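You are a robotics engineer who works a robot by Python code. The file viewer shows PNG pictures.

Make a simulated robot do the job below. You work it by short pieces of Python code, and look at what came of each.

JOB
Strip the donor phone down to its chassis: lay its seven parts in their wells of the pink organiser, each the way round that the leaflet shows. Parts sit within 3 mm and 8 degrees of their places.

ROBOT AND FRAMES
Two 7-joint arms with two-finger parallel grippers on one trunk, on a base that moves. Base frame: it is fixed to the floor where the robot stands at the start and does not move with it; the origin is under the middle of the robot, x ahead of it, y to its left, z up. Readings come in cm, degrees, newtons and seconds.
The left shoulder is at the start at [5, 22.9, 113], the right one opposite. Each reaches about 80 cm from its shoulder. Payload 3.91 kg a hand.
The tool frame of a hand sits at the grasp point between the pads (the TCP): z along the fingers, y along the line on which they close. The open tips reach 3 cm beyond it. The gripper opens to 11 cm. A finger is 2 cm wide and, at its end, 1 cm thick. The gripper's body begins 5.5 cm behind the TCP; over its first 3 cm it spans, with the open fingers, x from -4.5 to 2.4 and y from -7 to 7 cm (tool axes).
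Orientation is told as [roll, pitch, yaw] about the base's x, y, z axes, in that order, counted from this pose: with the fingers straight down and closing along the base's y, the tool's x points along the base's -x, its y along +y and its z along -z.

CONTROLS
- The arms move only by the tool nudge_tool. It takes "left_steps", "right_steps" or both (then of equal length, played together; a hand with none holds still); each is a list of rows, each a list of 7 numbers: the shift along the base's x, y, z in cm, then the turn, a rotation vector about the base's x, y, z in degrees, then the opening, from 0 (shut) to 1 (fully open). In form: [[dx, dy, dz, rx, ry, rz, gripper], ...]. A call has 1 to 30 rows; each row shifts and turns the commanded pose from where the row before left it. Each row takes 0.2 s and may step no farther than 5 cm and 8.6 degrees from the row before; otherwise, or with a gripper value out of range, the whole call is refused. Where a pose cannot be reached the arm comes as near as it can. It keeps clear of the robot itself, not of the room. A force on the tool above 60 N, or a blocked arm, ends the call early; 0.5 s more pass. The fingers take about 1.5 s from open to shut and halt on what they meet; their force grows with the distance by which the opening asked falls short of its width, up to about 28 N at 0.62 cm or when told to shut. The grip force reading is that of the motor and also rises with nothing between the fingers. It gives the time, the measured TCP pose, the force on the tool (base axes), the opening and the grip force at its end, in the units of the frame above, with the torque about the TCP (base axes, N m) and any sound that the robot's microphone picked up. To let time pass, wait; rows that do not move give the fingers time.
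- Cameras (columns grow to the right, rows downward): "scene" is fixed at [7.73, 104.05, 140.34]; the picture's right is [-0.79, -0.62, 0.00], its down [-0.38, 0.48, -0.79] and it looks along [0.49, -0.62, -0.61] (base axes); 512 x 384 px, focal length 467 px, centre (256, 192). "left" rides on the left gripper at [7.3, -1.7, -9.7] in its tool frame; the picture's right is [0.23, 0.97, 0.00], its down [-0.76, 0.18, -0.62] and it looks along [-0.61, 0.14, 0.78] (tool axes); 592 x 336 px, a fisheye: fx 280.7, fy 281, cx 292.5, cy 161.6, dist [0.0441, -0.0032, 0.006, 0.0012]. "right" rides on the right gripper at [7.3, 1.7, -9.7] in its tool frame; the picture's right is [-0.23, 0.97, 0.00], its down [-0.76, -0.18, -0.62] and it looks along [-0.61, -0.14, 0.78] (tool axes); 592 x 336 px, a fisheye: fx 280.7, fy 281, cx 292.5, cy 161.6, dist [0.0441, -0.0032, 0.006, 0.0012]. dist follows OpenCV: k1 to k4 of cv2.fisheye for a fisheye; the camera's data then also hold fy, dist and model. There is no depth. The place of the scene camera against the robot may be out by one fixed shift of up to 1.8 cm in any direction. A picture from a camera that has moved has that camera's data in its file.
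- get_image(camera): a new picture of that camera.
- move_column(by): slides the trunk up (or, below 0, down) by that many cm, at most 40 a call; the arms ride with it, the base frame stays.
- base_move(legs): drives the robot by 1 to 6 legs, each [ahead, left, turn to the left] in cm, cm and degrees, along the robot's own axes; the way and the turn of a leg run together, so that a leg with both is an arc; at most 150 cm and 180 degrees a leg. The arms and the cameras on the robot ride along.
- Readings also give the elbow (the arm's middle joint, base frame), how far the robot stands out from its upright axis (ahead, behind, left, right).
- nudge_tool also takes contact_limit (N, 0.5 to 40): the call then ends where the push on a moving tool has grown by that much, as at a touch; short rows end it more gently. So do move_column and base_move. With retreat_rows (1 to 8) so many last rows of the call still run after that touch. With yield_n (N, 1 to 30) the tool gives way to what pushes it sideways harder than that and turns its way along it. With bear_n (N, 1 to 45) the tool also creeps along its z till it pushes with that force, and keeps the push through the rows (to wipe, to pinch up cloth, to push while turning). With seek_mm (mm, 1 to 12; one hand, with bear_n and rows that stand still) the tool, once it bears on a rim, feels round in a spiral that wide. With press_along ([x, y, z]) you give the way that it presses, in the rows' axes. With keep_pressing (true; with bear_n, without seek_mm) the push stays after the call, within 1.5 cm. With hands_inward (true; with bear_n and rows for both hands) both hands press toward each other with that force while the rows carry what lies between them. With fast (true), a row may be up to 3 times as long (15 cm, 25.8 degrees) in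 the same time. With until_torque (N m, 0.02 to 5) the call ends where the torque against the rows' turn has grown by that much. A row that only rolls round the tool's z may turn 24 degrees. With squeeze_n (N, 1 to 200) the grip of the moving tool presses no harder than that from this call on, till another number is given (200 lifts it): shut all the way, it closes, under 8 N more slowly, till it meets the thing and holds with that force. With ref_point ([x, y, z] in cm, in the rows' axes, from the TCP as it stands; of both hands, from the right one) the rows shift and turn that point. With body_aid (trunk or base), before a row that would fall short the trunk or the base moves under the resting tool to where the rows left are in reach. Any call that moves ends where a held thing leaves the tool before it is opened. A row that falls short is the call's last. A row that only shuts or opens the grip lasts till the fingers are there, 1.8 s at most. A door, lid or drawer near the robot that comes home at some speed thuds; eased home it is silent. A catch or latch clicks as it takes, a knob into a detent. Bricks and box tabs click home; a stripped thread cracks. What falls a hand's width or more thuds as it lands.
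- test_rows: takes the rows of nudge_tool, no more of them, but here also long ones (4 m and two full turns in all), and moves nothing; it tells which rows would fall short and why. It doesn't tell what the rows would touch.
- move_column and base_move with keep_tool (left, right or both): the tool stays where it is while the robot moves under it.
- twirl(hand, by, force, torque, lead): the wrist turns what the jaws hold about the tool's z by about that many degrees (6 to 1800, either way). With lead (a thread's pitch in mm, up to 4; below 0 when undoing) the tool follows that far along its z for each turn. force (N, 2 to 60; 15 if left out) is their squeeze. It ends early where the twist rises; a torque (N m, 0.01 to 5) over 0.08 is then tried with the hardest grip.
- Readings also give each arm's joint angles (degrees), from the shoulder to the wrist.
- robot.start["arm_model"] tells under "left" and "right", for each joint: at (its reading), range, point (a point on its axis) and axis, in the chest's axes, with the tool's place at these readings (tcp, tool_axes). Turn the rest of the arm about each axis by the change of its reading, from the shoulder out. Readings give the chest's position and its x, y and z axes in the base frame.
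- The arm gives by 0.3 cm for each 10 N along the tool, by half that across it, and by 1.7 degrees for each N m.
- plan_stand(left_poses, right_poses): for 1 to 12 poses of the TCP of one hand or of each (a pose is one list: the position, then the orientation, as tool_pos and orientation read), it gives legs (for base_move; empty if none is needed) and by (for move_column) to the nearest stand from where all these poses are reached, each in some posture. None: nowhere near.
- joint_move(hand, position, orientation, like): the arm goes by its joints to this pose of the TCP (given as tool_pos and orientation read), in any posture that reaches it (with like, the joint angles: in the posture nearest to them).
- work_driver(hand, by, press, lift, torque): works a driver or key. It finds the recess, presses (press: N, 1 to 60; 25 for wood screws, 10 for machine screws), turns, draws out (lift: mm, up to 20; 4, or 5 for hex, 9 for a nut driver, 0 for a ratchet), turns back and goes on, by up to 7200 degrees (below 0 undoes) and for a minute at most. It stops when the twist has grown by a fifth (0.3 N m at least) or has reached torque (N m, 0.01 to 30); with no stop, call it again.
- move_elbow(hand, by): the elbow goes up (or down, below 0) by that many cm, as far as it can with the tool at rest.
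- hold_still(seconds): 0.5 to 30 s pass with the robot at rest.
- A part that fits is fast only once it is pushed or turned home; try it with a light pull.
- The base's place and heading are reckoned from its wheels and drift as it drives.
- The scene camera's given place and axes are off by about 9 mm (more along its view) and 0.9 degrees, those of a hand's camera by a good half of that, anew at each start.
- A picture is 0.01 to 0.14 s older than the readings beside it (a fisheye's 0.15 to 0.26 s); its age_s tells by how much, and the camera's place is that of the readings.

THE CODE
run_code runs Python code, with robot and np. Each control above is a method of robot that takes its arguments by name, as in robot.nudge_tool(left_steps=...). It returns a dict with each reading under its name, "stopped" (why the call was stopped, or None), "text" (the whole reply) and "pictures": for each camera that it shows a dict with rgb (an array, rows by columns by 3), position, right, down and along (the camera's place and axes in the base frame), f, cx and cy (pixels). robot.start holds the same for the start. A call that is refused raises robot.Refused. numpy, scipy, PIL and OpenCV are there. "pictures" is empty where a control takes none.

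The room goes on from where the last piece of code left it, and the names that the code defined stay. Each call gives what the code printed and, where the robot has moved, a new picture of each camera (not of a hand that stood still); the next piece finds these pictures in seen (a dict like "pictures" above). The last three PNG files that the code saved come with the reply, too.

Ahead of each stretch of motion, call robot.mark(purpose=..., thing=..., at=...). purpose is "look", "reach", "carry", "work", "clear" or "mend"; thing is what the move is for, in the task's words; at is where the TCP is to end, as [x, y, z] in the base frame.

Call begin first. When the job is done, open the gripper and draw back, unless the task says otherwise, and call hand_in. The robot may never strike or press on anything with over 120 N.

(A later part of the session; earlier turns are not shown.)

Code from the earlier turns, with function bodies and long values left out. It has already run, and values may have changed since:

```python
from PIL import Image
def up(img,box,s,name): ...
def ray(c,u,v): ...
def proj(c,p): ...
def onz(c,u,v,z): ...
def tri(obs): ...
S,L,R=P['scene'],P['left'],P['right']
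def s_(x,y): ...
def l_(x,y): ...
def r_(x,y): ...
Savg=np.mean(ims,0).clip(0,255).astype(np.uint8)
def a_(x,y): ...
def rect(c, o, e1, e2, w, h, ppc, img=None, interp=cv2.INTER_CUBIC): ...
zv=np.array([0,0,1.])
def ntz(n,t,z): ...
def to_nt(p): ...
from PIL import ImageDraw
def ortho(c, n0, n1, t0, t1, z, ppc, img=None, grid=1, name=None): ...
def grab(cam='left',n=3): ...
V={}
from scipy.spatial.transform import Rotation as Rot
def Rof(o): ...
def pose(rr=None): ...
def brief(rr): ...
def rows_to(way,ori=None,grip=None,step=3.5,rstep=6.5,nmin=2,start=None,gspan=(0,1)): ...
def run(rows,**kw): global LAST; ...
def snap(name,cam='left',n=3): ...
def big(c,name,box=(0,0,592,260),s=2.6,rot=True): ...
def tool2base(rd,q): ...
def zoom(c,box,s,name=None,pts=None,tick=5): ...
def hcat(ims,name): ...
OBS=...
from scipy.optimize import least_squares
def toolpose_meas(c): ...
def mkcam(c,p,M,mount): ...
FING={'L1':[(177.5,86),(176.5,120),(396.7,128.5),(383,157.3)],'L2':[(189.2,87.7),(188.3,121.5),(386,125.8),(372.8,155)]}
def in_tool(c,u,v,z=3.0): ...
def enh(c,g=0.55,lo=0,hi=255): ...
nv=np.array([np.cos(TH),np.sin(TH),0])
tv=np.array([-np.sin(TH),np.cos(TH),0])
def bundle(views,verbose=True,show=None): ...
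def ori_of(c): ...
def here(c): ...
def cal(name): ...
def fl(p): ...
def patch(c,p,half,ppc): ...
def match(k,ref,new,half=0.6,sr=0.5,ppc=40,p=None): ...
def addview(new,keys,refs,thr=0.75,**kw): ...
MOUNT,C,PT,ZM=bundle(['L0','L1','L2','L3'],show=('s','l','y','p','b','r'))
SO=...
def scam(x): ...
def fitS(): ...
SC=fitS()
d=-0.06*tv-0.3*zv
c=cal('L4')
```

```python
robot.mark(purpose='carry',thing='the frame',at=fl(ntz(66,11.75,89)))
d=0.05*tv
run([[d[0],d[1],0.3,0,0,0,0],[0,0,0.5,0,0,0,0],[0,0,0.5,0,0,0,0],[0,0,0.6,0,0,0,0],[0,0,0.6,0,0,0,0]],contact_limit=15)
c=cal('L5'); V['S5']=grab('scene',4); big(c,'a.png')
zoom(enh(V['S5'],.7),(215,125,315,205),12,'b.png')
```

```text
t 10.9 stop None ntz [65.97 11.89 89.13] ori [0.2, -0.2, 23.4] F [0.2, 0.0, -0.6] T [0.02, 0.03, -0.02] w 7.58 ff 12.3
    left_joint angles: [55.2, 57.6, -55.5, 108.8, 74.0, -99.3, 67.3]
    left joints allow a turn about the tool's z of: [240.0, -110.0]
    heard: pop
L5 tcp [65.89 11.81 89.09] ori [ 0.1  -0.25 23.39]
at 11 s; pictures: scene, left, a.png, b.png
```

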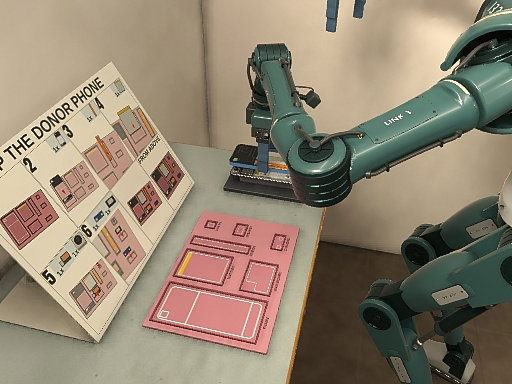

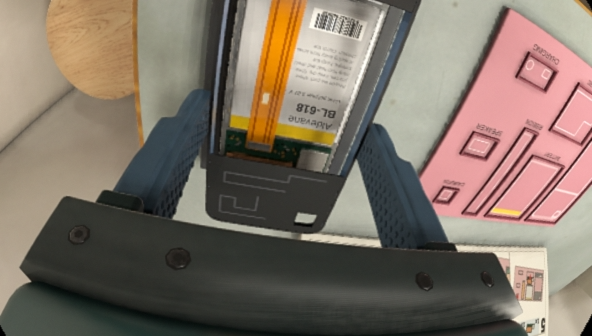

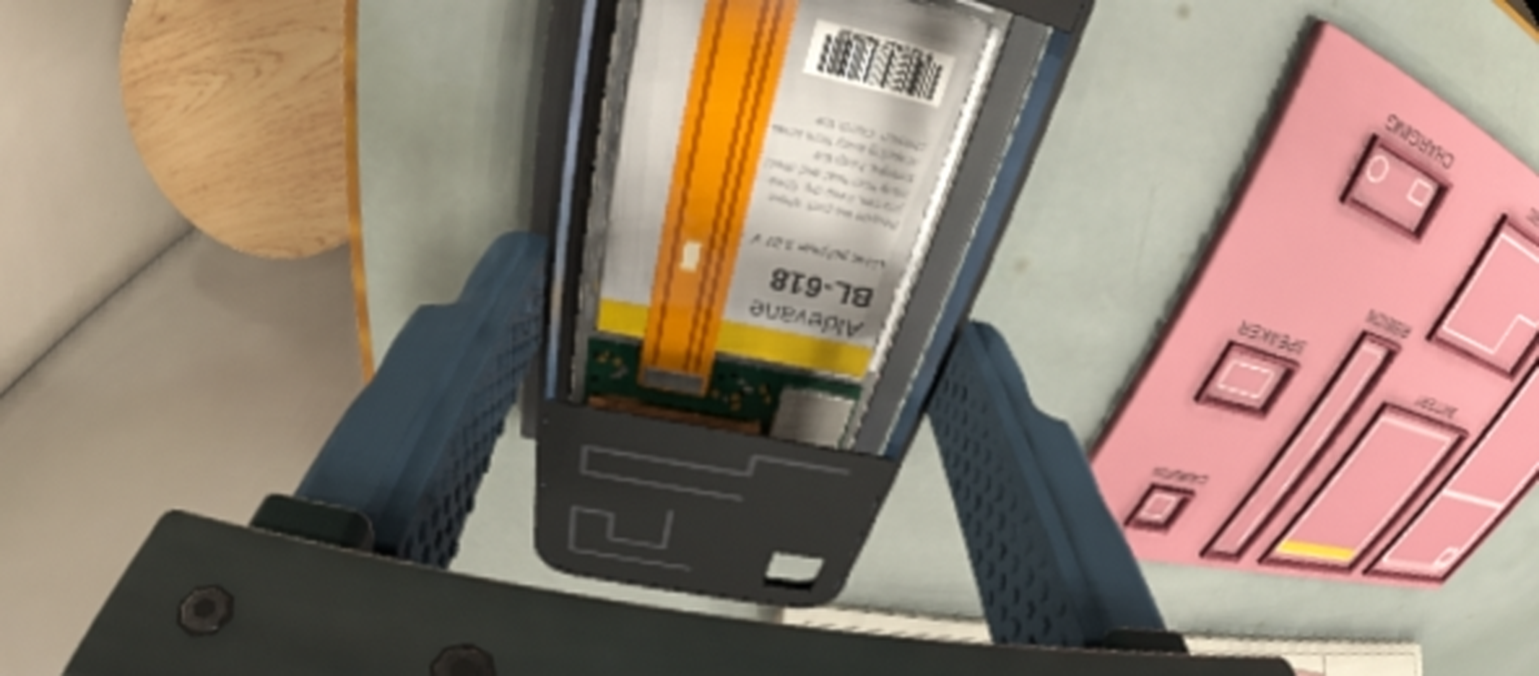

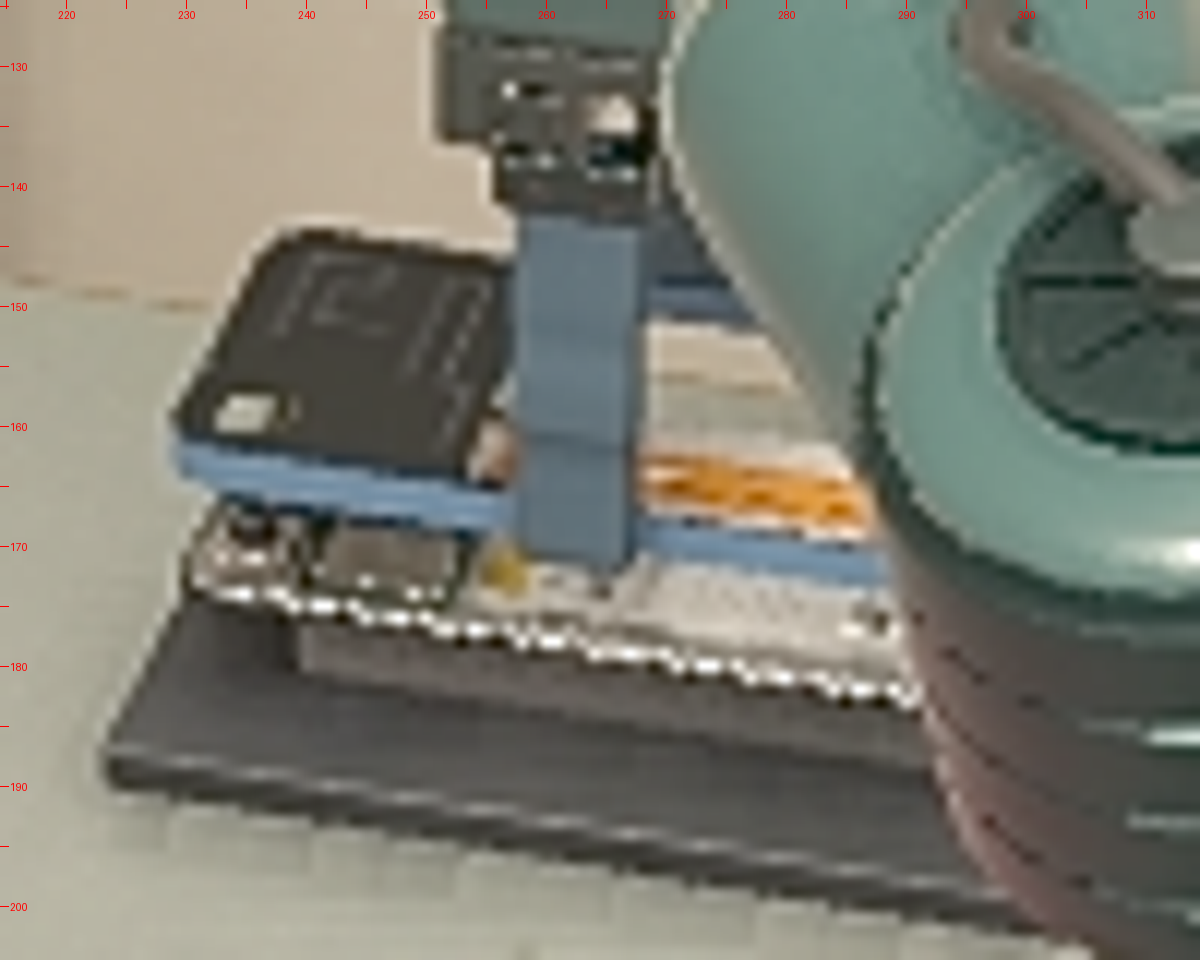

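```python
addview('L4',[k for k in PT if k.startswith(('m_ch','m_f2','m_fc','m_bN','spot','b_6','yF','lens','p_','r_'))],['L3','L2'])
addview('L5',[k for k in PT if k.startswith(('m_ch','m_f2','m_fc','m_bN','spot','b_6','r_','m_mbNR'))],['L3','L2'])
MOUNT,C,PT,ZM=bundle(['L0','L1','L2','L3','L4','L5'],show=('m','p'))
ortho(C['L1'],55,78,23,55,ZM+0.1,48,None,1,'a.png')
zt=PT['p_tr1'][2]
hcat([ortho(C['L4'],57,76,6,17,zt,55,None,1),ortho(C['L5'],57,76,6,17,zt+C['L5']['tp'][2]-C['L4']['tp'][2],55,None,1)],'b.png')
```

```text
lens [304.6 220.1] 0.97 [1.3 0.2]
yFL [337.  169.6] 0.97 [1.6 0.2]
yFR [220.5 150.3] 0.96 [1.5 0.1]
spot1 [401.6 116.6] 0.95 [1.6 0.1]
m_chO [547.3  75.1] 0.97 [ 1.6 -0.4]
m_chS [564.4  85. ] 0.91 [2.5 0.2]
m_f2R [564.4 200.8] 0.98 [1.3 0.2]
m_f2L [586.  205.3] 0.96 [1.1 0.4]
m_fcam [563.7 224.9] 0.96 [0.7 0.2]
m_bNR [544.1 173.9] 0.97 [1.7 0.1]
p_tr1 [222.9 183.7] 0.99 [1.1 0.2]
p_tr2 [287.  184.1] 0.98 [1.5 0.3]
p_tr3 [253.8 212.3] 0.98 [1.2 0.2]
b_618 [315.6 130.4] 0.96 [1.8 0. ]
r_mark [261.6 119. ] 0.95 [ 1.6 -0.3]
m_chO [528.9  63.7] 0.95 [3.5 0.7]
b_618 [312.7 108.3] 0.96 [1.9 1.7]
r_mark [265.6  97.7] 0.95 [1.2 1.5]
cost 45.6 mount [-0.08  0.24  0.12 -0.36  0.27  0.45] +- [0.08 0.04 0.13 0.1  0.12 0.11] mat z 81.09 gaps [('L1', 10.99, np.float64(11.75)), ('L2', 9.38, np.float64(10.43)), ('L3', 9.1, np.float64(9.71))]
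L0 [ 43.33  27.99 103.72] [-0.02 -0.03 -0.03  0.01  0.05  0.03]
L1 [ 58.17  30.4  103.72] [-0.02 -0.06  0.05 -0.11 -0.03  0.03]
L2 [61.99 11.59 94.11] [-0.03  0.08  0.06  0.18  0.13 -0.02]
L3 [65.95 11.79 86.92] [-0.01  0.03  0.02  0.04  0.03 -0.  ]
L4 [65.95 11.78 86.52] [ 0.04 -0.02  0.   -0.01 -0.03 -0.01]
L5 [65.91 11.78 88.93] [ 0.03 -0.02 -0.16 -0.06 -0.07 -0.03]
m_chO [58.84 29.18 81.09] 0.4
m_chS [58.79 31.57 81.1 ] 0.5
m_notch [60.7  41.02 81.09] 0.3
m_mbNR [58.46 36.84 81.09] 0.4
m_mbNL [58.44 42.76 81.09] 0.4
m_f1R [60.34 45.3  81.09] 0.3
m_f1L [60.36 51.96 81.09] 0.4
m_f2R [69.42 45.26 81.09] 0.2
m_f2L [69.43 51.89 81.09] 0.2
m_fcam [73.31 50.94 81.09] 0.3
m_bNR [66.77 37.   81.09] 0.6
m_spk [66.92 28.89 81.1 ] 0.9
m_FR [75.67 24.89 81.09] 0.2
m_NR [55.92 24.97 81.09] 0.8
p_tr1 [69.81  8.93 84.78] 0.1
p_tr2 [69.08 12.43 84.77] 0.1
p_tr3 [71.84 10.94 84.75] 0.0
at 11 s; pictures: a.png, b.png
```

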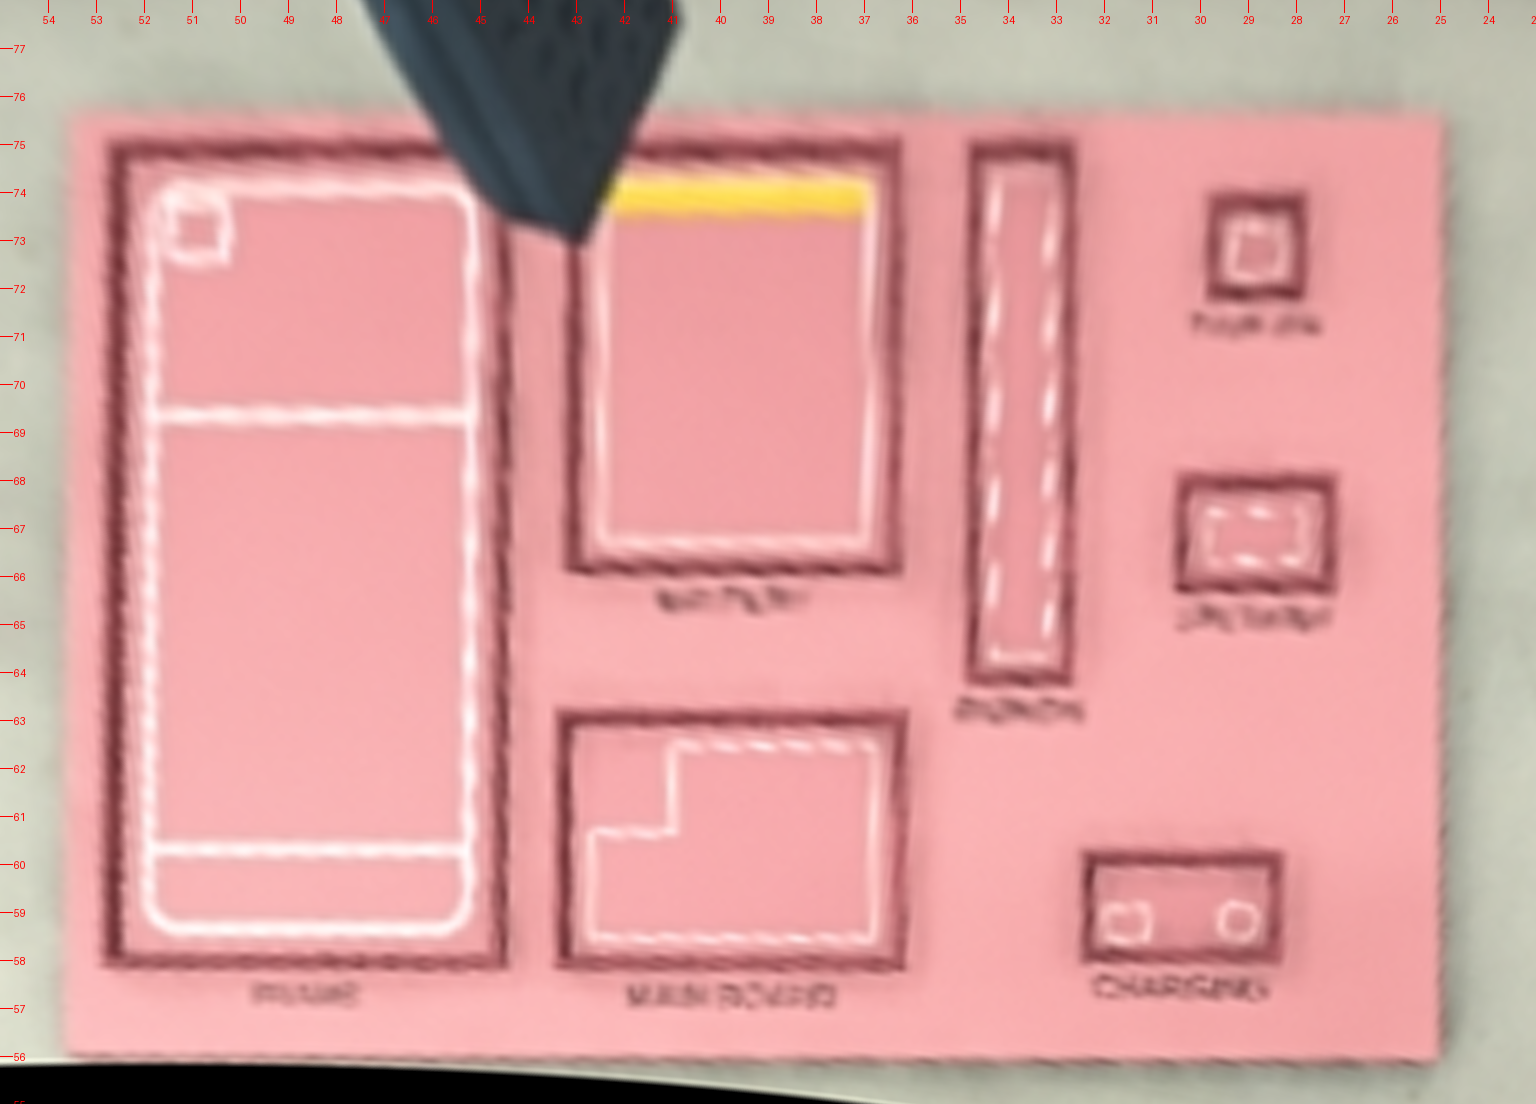

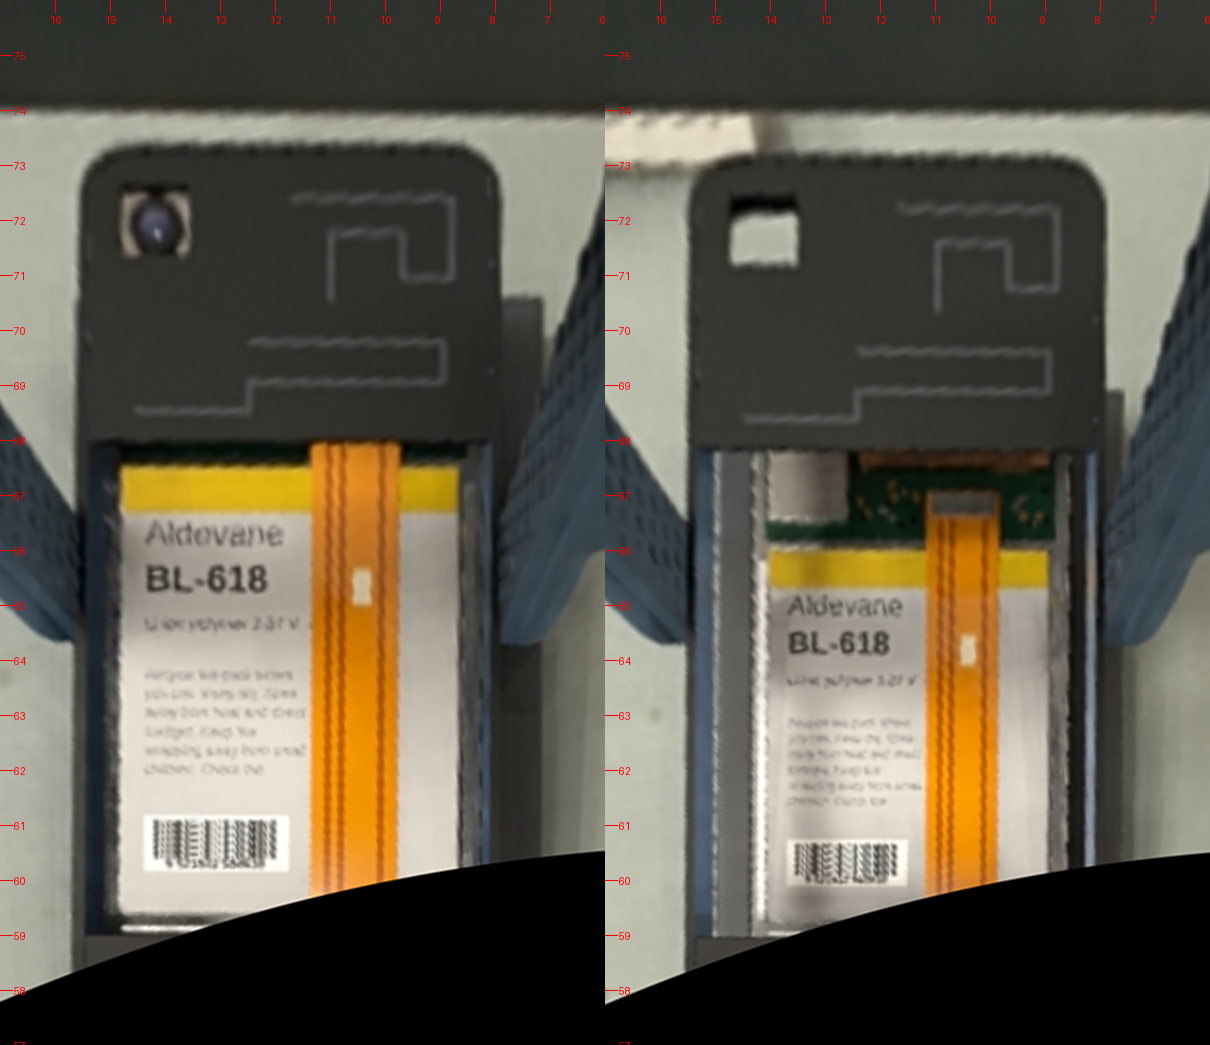

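```python
CMD=[ntz(65.94,11.82,89.03),Rof([0.1,-0.15,23.38])]
def go(way,ori=None,grip=None,settle=2,step=3.5,gspan=(0,1),nmin=2,test=True,**kw):
    rows=rows_to([ntz(*w) for w in way],ori,grip,step=step,start=tuple(CMD),gspan=gspan,nmin=nmin)
    rows+=[[0,0,0,0,0,0,rows[-1][6]]]*settle
    if test:
        tt=robot.test_rows(left_steps=rows)['text']
        if 'every row is in reach' not in tt: print(tt); return None
    rr=run(rows,**kw)
    if rr['stopped'] is None:
        CMD[0]=ntz(*way[-1])
        if ori is not None: CMD[1]=Rof(ori)
    else:
        CMD[0],CMD[1]=pose(rr)
    return rr
robot.mark(purpose='carry',thing='the frame',at=fl(ntz(67.24,48.68,83.9)))
go([(66.3,22,89.6),(67.1,43,88.3),(67.24,48.68,85.5)],[0,0,23.4],step=4)
c=cal('L6'); V['S6']=grab('scene',4); big(c,'a.png')
ortho(c,57,78,40,56,ZM,55,None,1,'b.png')
zoom(V['S6'],(135,230,290,360),8,'c.png')
```

```text
t 14.0 stop None ntz [67.21 48.87 85.65] ori [0.2, 0.3, 23.2] F [0.9, -0.6, 0.7] T [0.01, 0.01, 0.0] w 7.58 ff 12.5
    left_mean force: [0.56, 0.81, -0.89]
    left_joint angles: [38.8, 99.3, -63.0, 83.5, 100.5, -67.7, 6.9]
    left joints allow a turn about the tool's z of: [180.0, -160.0]
L6 tcp [67.26 48.81 85.7 ] ori [ 0.21  0.21 23.24]
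at 14 s; pictures: scene, left, a.png, b.png, c.png
```

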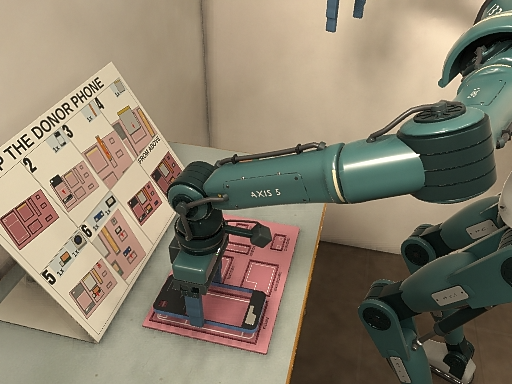

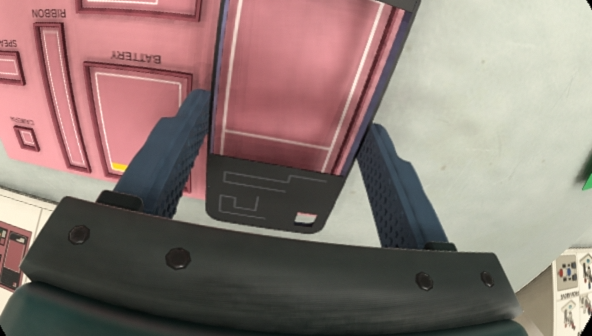

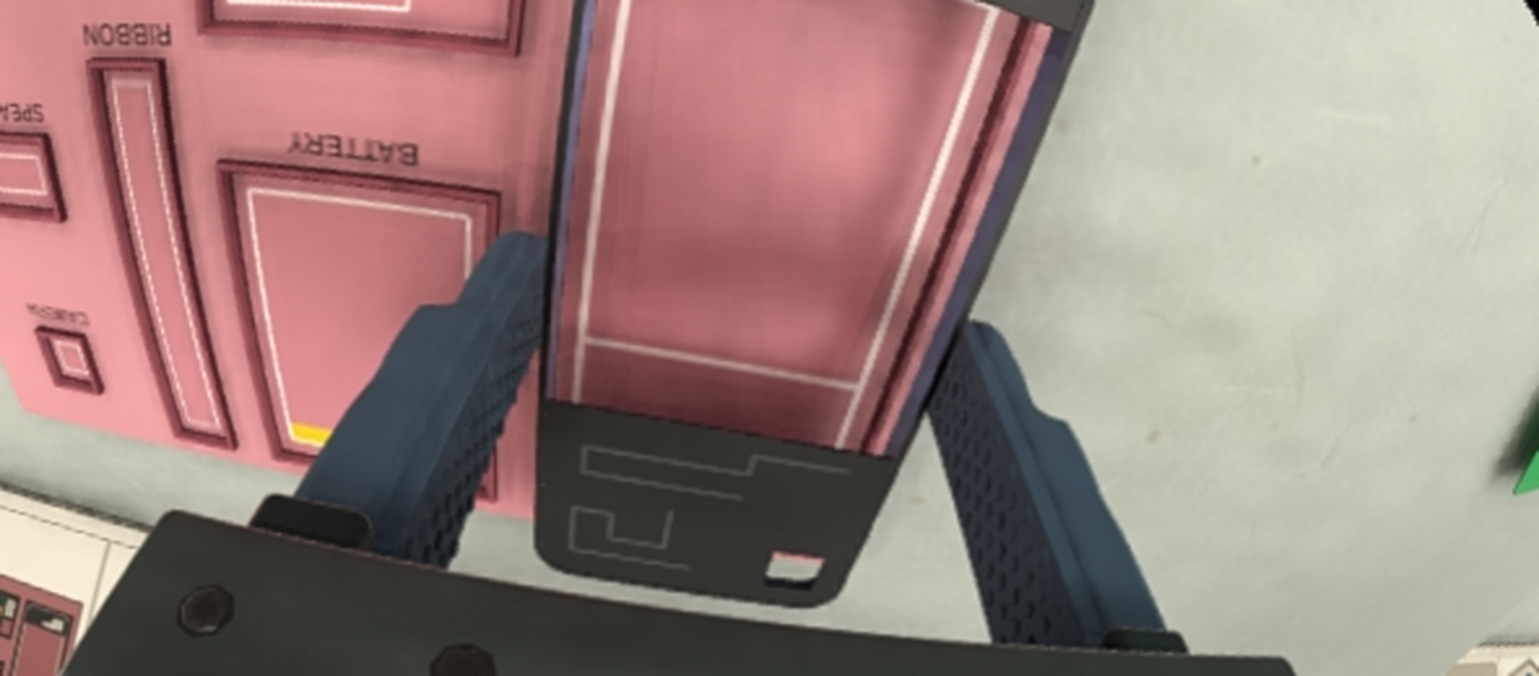

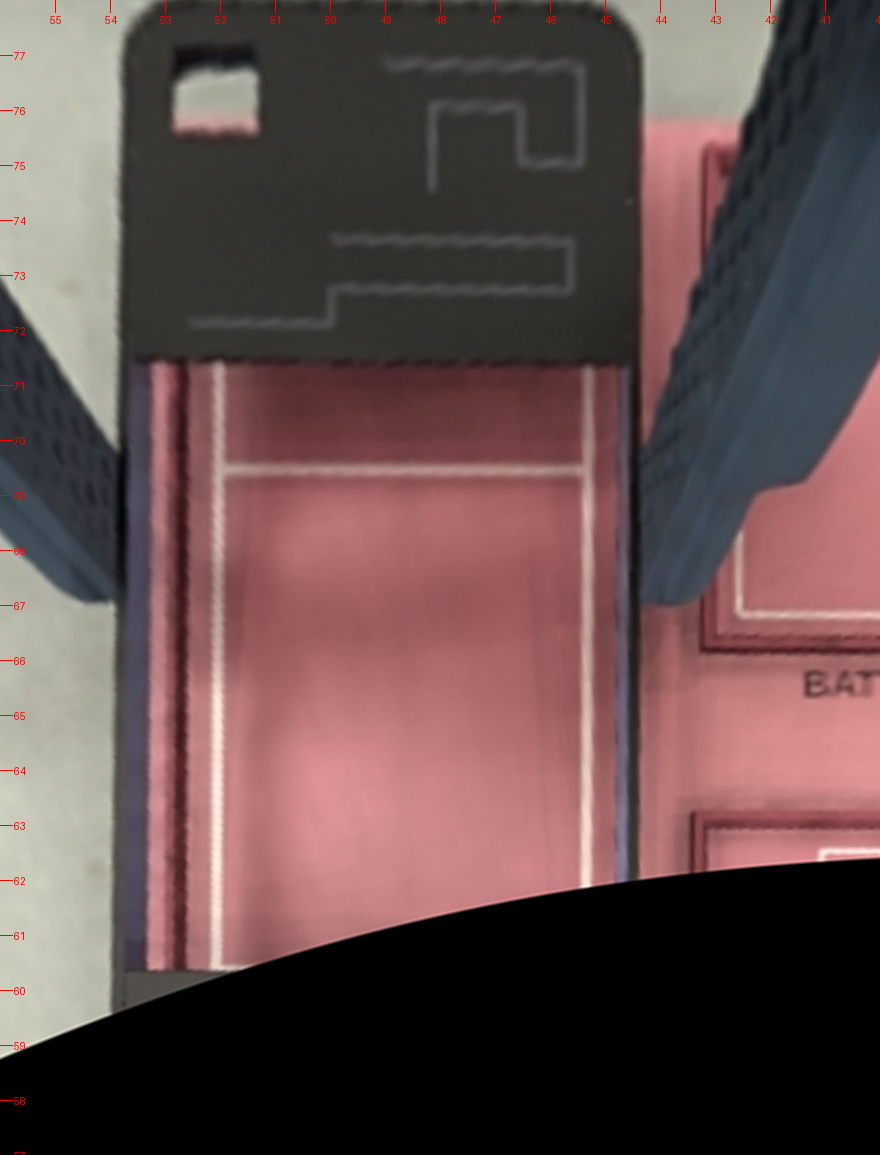

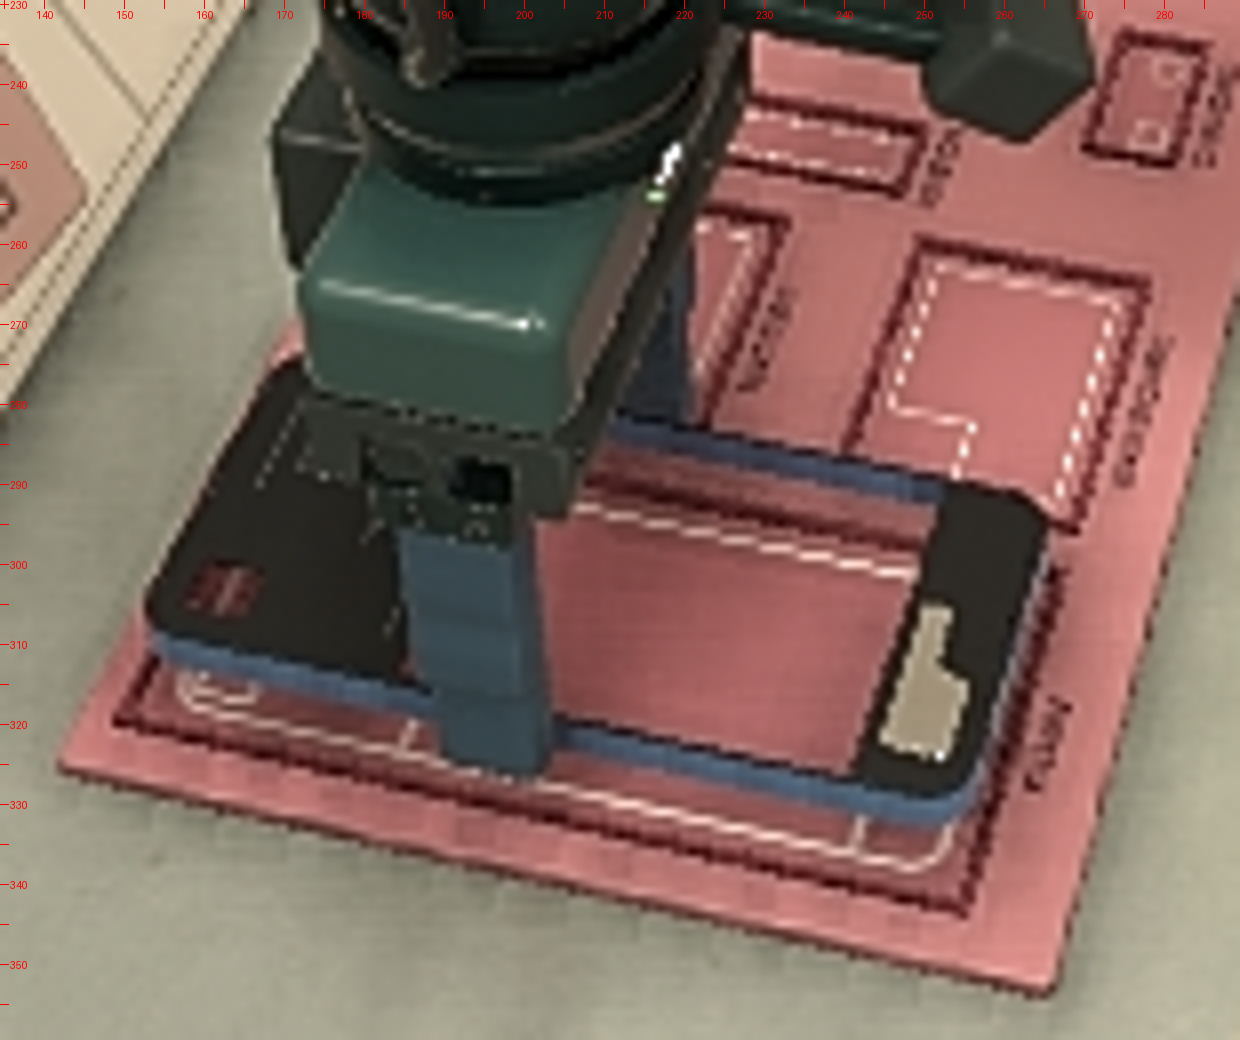

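```python
ortho(C['L6'],58,77,24,46,ZM,55,None,1,'a.png')
for k,(n,t) in {'m_f2R':(69.47,45.32),'m_f2L':(69.47,52.03),'m_bNL':(66.84,42.55)}.items():
    OBS.setdefault(k,{})['L6']=tuple(proj(C['L6'],ntz(n,t,ZM)))
zt6=PT['p_tr1'][2]+C['L6']['tp'][2]-C['L4']['tp'][2]
print(zt6)
ortho(C['L6'],57,78,42,56,zt6,55,None,1,'b.png')
```

```text
83.95473989266256
at 14 s; pictures: a.png, b.png
```

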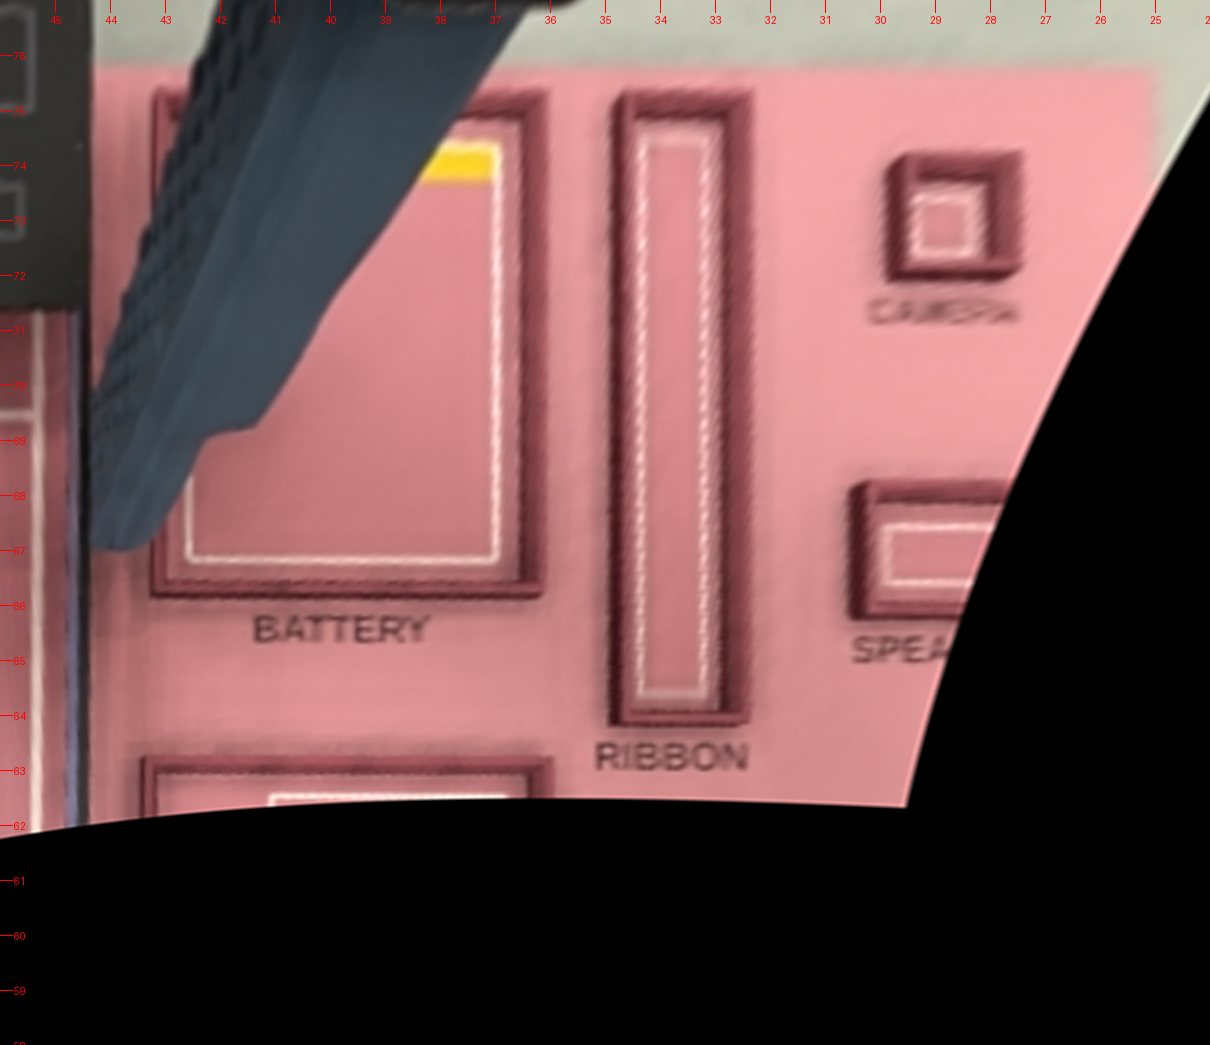

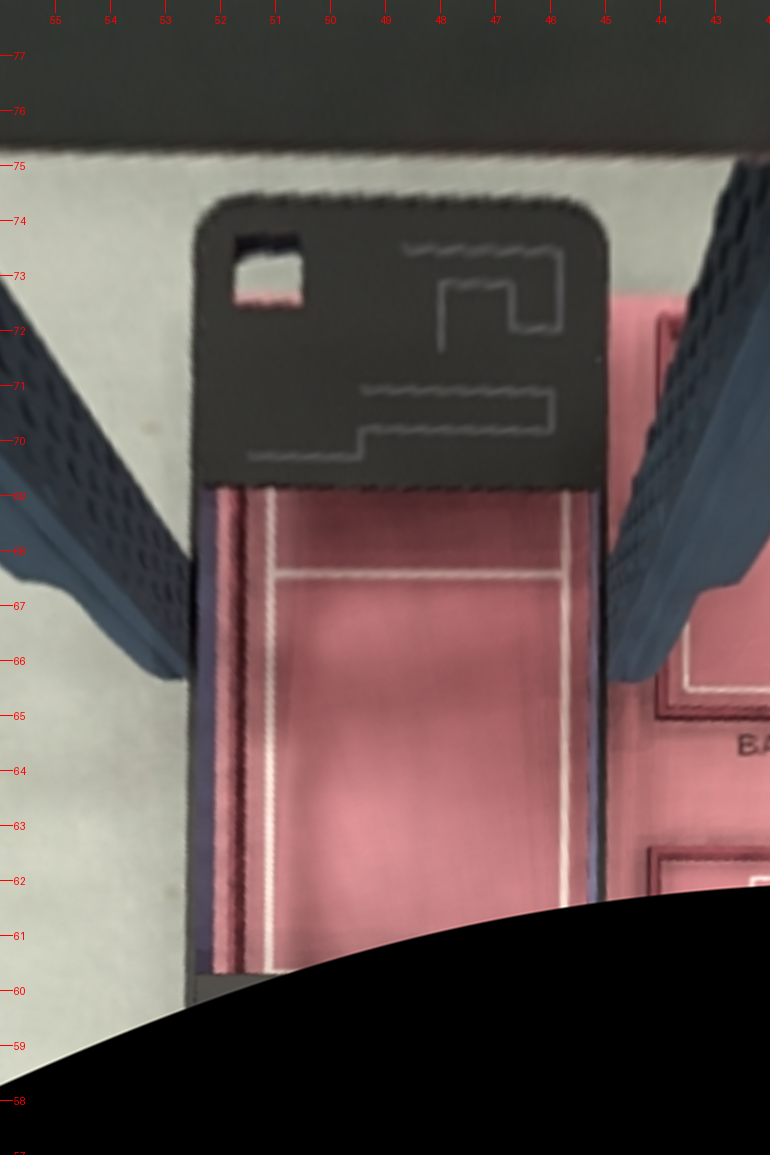

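```python
d=0.03*nv-0.09*tv
rows=[[d[0],d[1],-0.5,0,0,0.15,0],[0,0,-0.45,0,0,0,0],[0,0,-0.3,0,0,0,0]]+[[0,0,-0.15,0,0,0,0]]*7
rr=run(rows,contact_limit=3)
c=cal('L7'); V['S7']=grab('scene',4)
ortho(c,57,78,40,56,ZM,55,None,1,'b.png')
zoom(V['S7'],(135,260,290,360),9,'c.png')
```

```text
t 16.1 stop stopped in row 8 (left hand): the force on the tool changed by as much as was asked; the commanded pose now lies on the row's line, as far along as the tool got ntz [67.25 48.75 84.01] ori [0.0, 0.0, 23.2] F [-1.1, -0.4, 0.0] T [0.04, -0.06, 0.01] w 7.58 ff 12.2
    left_joint angles: [37.9, 98.0, -64.2, 82.9, 100.3, -65.3, 7.1]
    left joints allow a turn about the tool's z of: [180.0, -160.0]
    stopped in row 8 (left hand): the force on the tool changed by as much as was asked; the commanded pose now lies on the row's line, as far along as the tool got
L7 tcp [67.27 48.65 84.1 ] ori [3.000e-02 1.000e-02 2.325e+01]
at 16 s; pictures: scene, left, b.png, c.png
```

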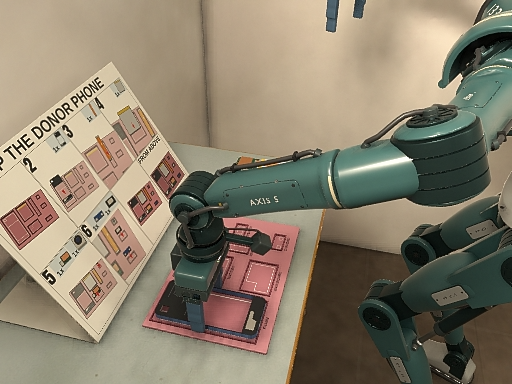

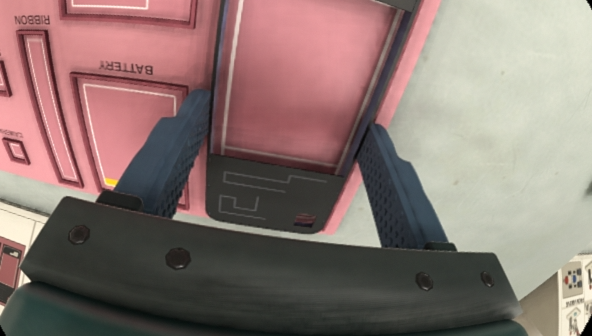

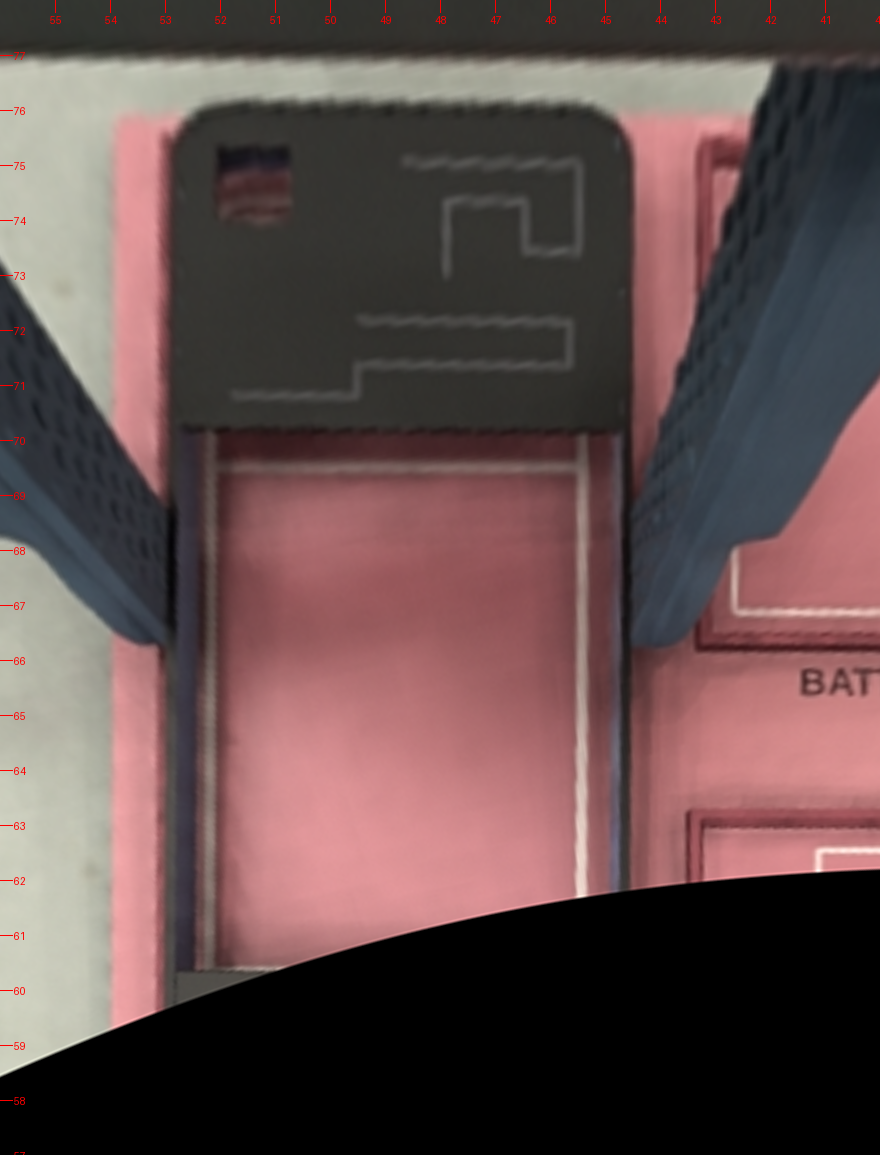

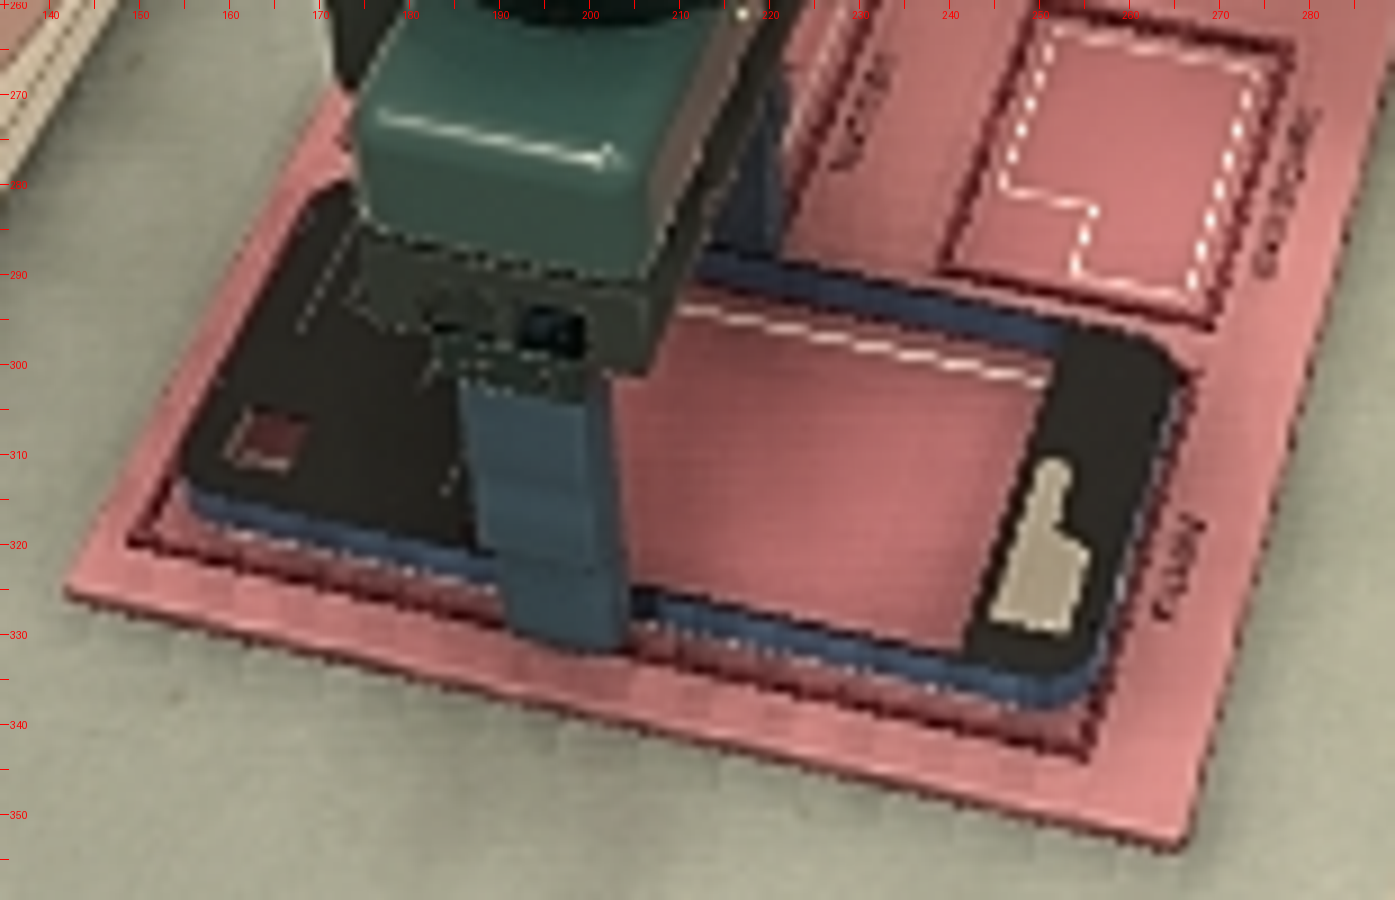

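```python
for k,(n,t) in {'m_bNR':(66.83,36.97),'m_bFR':(74.4,36.97),'m_rNL':(64.42,34.37),'m_rNR':(64.42,33.2),'m_rFL':(74.5,34.33),'m_cam':(72.86,28.85),'m_spkNL':(66.42,29.95),'m_mbFL':(62.53,41.05),'m_FR':(75.8,24.95)}.items():
    OBS.setdefault(k,{})['L6']=tuple(proj(C['L6'],ntz(n,t,ZM)))
for k in ['m_bNL','m_bFR','m_rNL','m_rNR','m_rFL','m_cam','m_spkNL','m_mbFL']: PT[k]=onz(C['L6'],*OBS[k]['L6'],ZM)
addview('L7',['m_bNR','m_bNL','m_bFR','m_rNL','m_rNR','m_rFL','m_cam','m_mbFL'],['L6'],half=0.35,sr=0.3,thr=0.7)
for k,(n,t) in {'m_f2R':(69.5,45.42),'m_f2L':(69.5,52.17)}.items(): OBS[k]['L7']=tuple(proj(C['L7'],ntz(n,t,ZM)))
for v in ['L1','L2','L3','L5']:
    addview(v,['m_bNL','m_bFR','m_rNL','m_rNR','m_mbFL'],['L6'],half=0.35,sr=0.3,thr=0.7)
MOUNT,C,PT,ZM=bundle(['L0','L1','L2','L3','L4','L5','L6','L7'],show=('m','p','b','r','y'))
SC=fitS()
# the plane of the frame's left wall, seen by the fixed camera
for nm,img,tt,z1 in [('a.png',V['S7']['rgb'],52.5,83.5),('b.png',Savg,15.5,86)]:
    a=rect(SC,ntz(76,tt,z1),-nv,-zv,20,4,70,img); im=Image.fromarray(a); d=ImageDraw.Draw(im)
    for z in np.arange(z1-4,z1,0.5): y=(z1-z)*70; d.line([(0,y),(30,y)],fill=(255,0,0)); d.text((32,y-5),'%g'%z,fill=(255,0,0))
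    im.save(nm)
```

```text
m_bNR [82.8 84.3] 0.91 [-0.   1.9]
m_bNL [174.2  96.2] 0.91 [1.5 0.8]
m_bFR [105.6 184.4] 0.89 [0.7 1.5]
m_rNL [41.7 40. ] 0.95 [0.2 0.2]
m_rNR [26.9 40. ] 0.98 [-0.3  0.7]
m_rFL [ 76.1 178.7] 0.97 [0.6 1.3]
m_mbFL [148.    3.8] 0.92 [ 2.7 -4.1]
m_bFR [356.  142.7] 0.87 [-0.4 -0.3]
m_rNL [330.7  79.4] 0.91 [-0.1 -0.6]
m_rNR [320.4  81. ] 0.84 [-1.  -0.4]
m_bFR [452.3 205.3] 0.73 [-0.5  0. ]
m_rNL [482.7 140.8] 0.93 [ 1.  -0.6]
m_rNR [475.2 138.3] 0.96 [ 0.6 -0.8]
m_bFR [497.3 223.5] 0.7 [-0.3  0.1]
m_rNL [542.4 146.4] 0.92 [ 0.4 -0.5]
m_rNR [535.8 143.7] 0.94 [ 0.6 -0.6]
m_rNL [531.2 135.6] 0.9 [1.2 0.2]
m_rNR [524.4 132.5] 0.93 [ 1.3 -0.1]
cost 81.2 mount [-0.07  0.22  0.12 -0.45  0.22  0.47] +- [0.07 0.03 0.12 0.07 0.1  0.08] mat z 81.11 gaps [('L1', 10.99, np.float64(11.75)), ('L2', 9.38, np.float64(10.44)), ('L3', 9.1, np.float64(9.71))]
L0 [ 43.28  27.97 103.74] [-0.05 -0.07 -0.01  0.05  0.05  0.1 ]
L1 [ 58.15  30.4  103.77] [-0.04 -0.06  0.11 -0.07 -0.01  0.07]
L2 [62.   11.58 94.11] [-0.03  0.07  0.06  0.19  0.12  0.  ]
L3 [65.96 11.8  86.92] [-0.01  0.04  0.02  0.02  0.03  0.02]
L4 [65.96 11.79 86.52] [ 0.04 -0.   -0.   -0.03 -0.04  0.01]
L5 [65.92 11.79 88.89] [ 0.04 -0.01 -0.2  -0.15 -0.06 -0.03]
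L6 [67.22 48.85 85.73] [-0.05  0.03  0.03 -0.01 -0.08 -0.09]
L7 [67.29 48.56 84.03] [ 0.05 -0.07 -0.07  0.07  0.04 -0.1 ]
yFL [67.58 14.87 84.69] 0.3
yFR [67.53  8.65 84.76] 0.3
m_chO [58.85 29.2  81.1 ] 0.3
m_chS [58.8  31.6  81.11] 0.5
m_notch [60.72 41.08 81.11] 0.2
m_mbNR [58.47 36.89 81.1 ] 0.5
m_mbNL [58.45 42.82 81.11] 0.4
m_f1R [60.36 45.37 81.1 ] 0.3
m_f1L [60.37 52.06 81.1 ] 0.4
m_f2R [69.45 45.35 81.1 ] 0.3
m_f2L [69.47 52.06 81.1 ] 0.4
m_fcam [73.36 51.06 81.1 ] 0.3
m_bNR [66.79 37.02 81.11] 0.6
m_spk [66.94 28.92 81.11] 0.9
m_FR [75.73 24.94 81.1 ] 0.3
m_NR [55.93 24.99 81.1 ] 1.0
p_tr1 [69.83  8.93 84.77] 0.1
p_tr2 [69.1  12.44 84.76] 0.1
p_tr3 [71.86 10.94 84.74] 0.0
b_bar [60.69 13.12 84.45] 0.1
b_618 [65.53 13.1  84.55] 0.0
b_NL [59.4  14.97 84.29] 0.0
r_mark [65.42 10.44 84.6 ] 0.1
m_bNL [66.81 42.58 81.11] 0.1
m_bFR [74.41 36.97 81.1 ] 0.4
m_rNL [64.37 34.43 81.11] 0.5
m_rNR [64.37 33.24 81.11] 0.8
m_rFL [74.47 34.35 81.11] 0.1
m_mbFL [62.37 41.13 81.1 ] 2.3
[-0.38  1.16  1.35 -0.62  0.37 -0.88] {'m_chO': [0.1, -0.3], 'm_chS': [0.0, 0.2], 'm_notch': [0.1, -0.1], 'm_mbNR': [-0.2, 0.2], 'm_mbNL': [0.2, 0.4], 'm_f1R': [-0.0, -0.2], 'm_f1L': [-0.0, -0.4], 'm_f2R': [-0.1, -0.1], 'm_f2L': [-0.1, 0.1], 'm_fcam': [-0.1, 0.0], 'm_bNR': [0.2, 0.2], 'm_spk': [-0.1, 0.4], 'm_FR': [0.7, -0.2], 'm_NR': [0.0, -0.4], 'spot2': [0.0, 0.1], 'lens': [0.0, -0.1], 'yFL': [0.1, -0.4], 'r_mark': [-0.7, 0.2]}
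at 16 s; pictures: a.png, b.png
```

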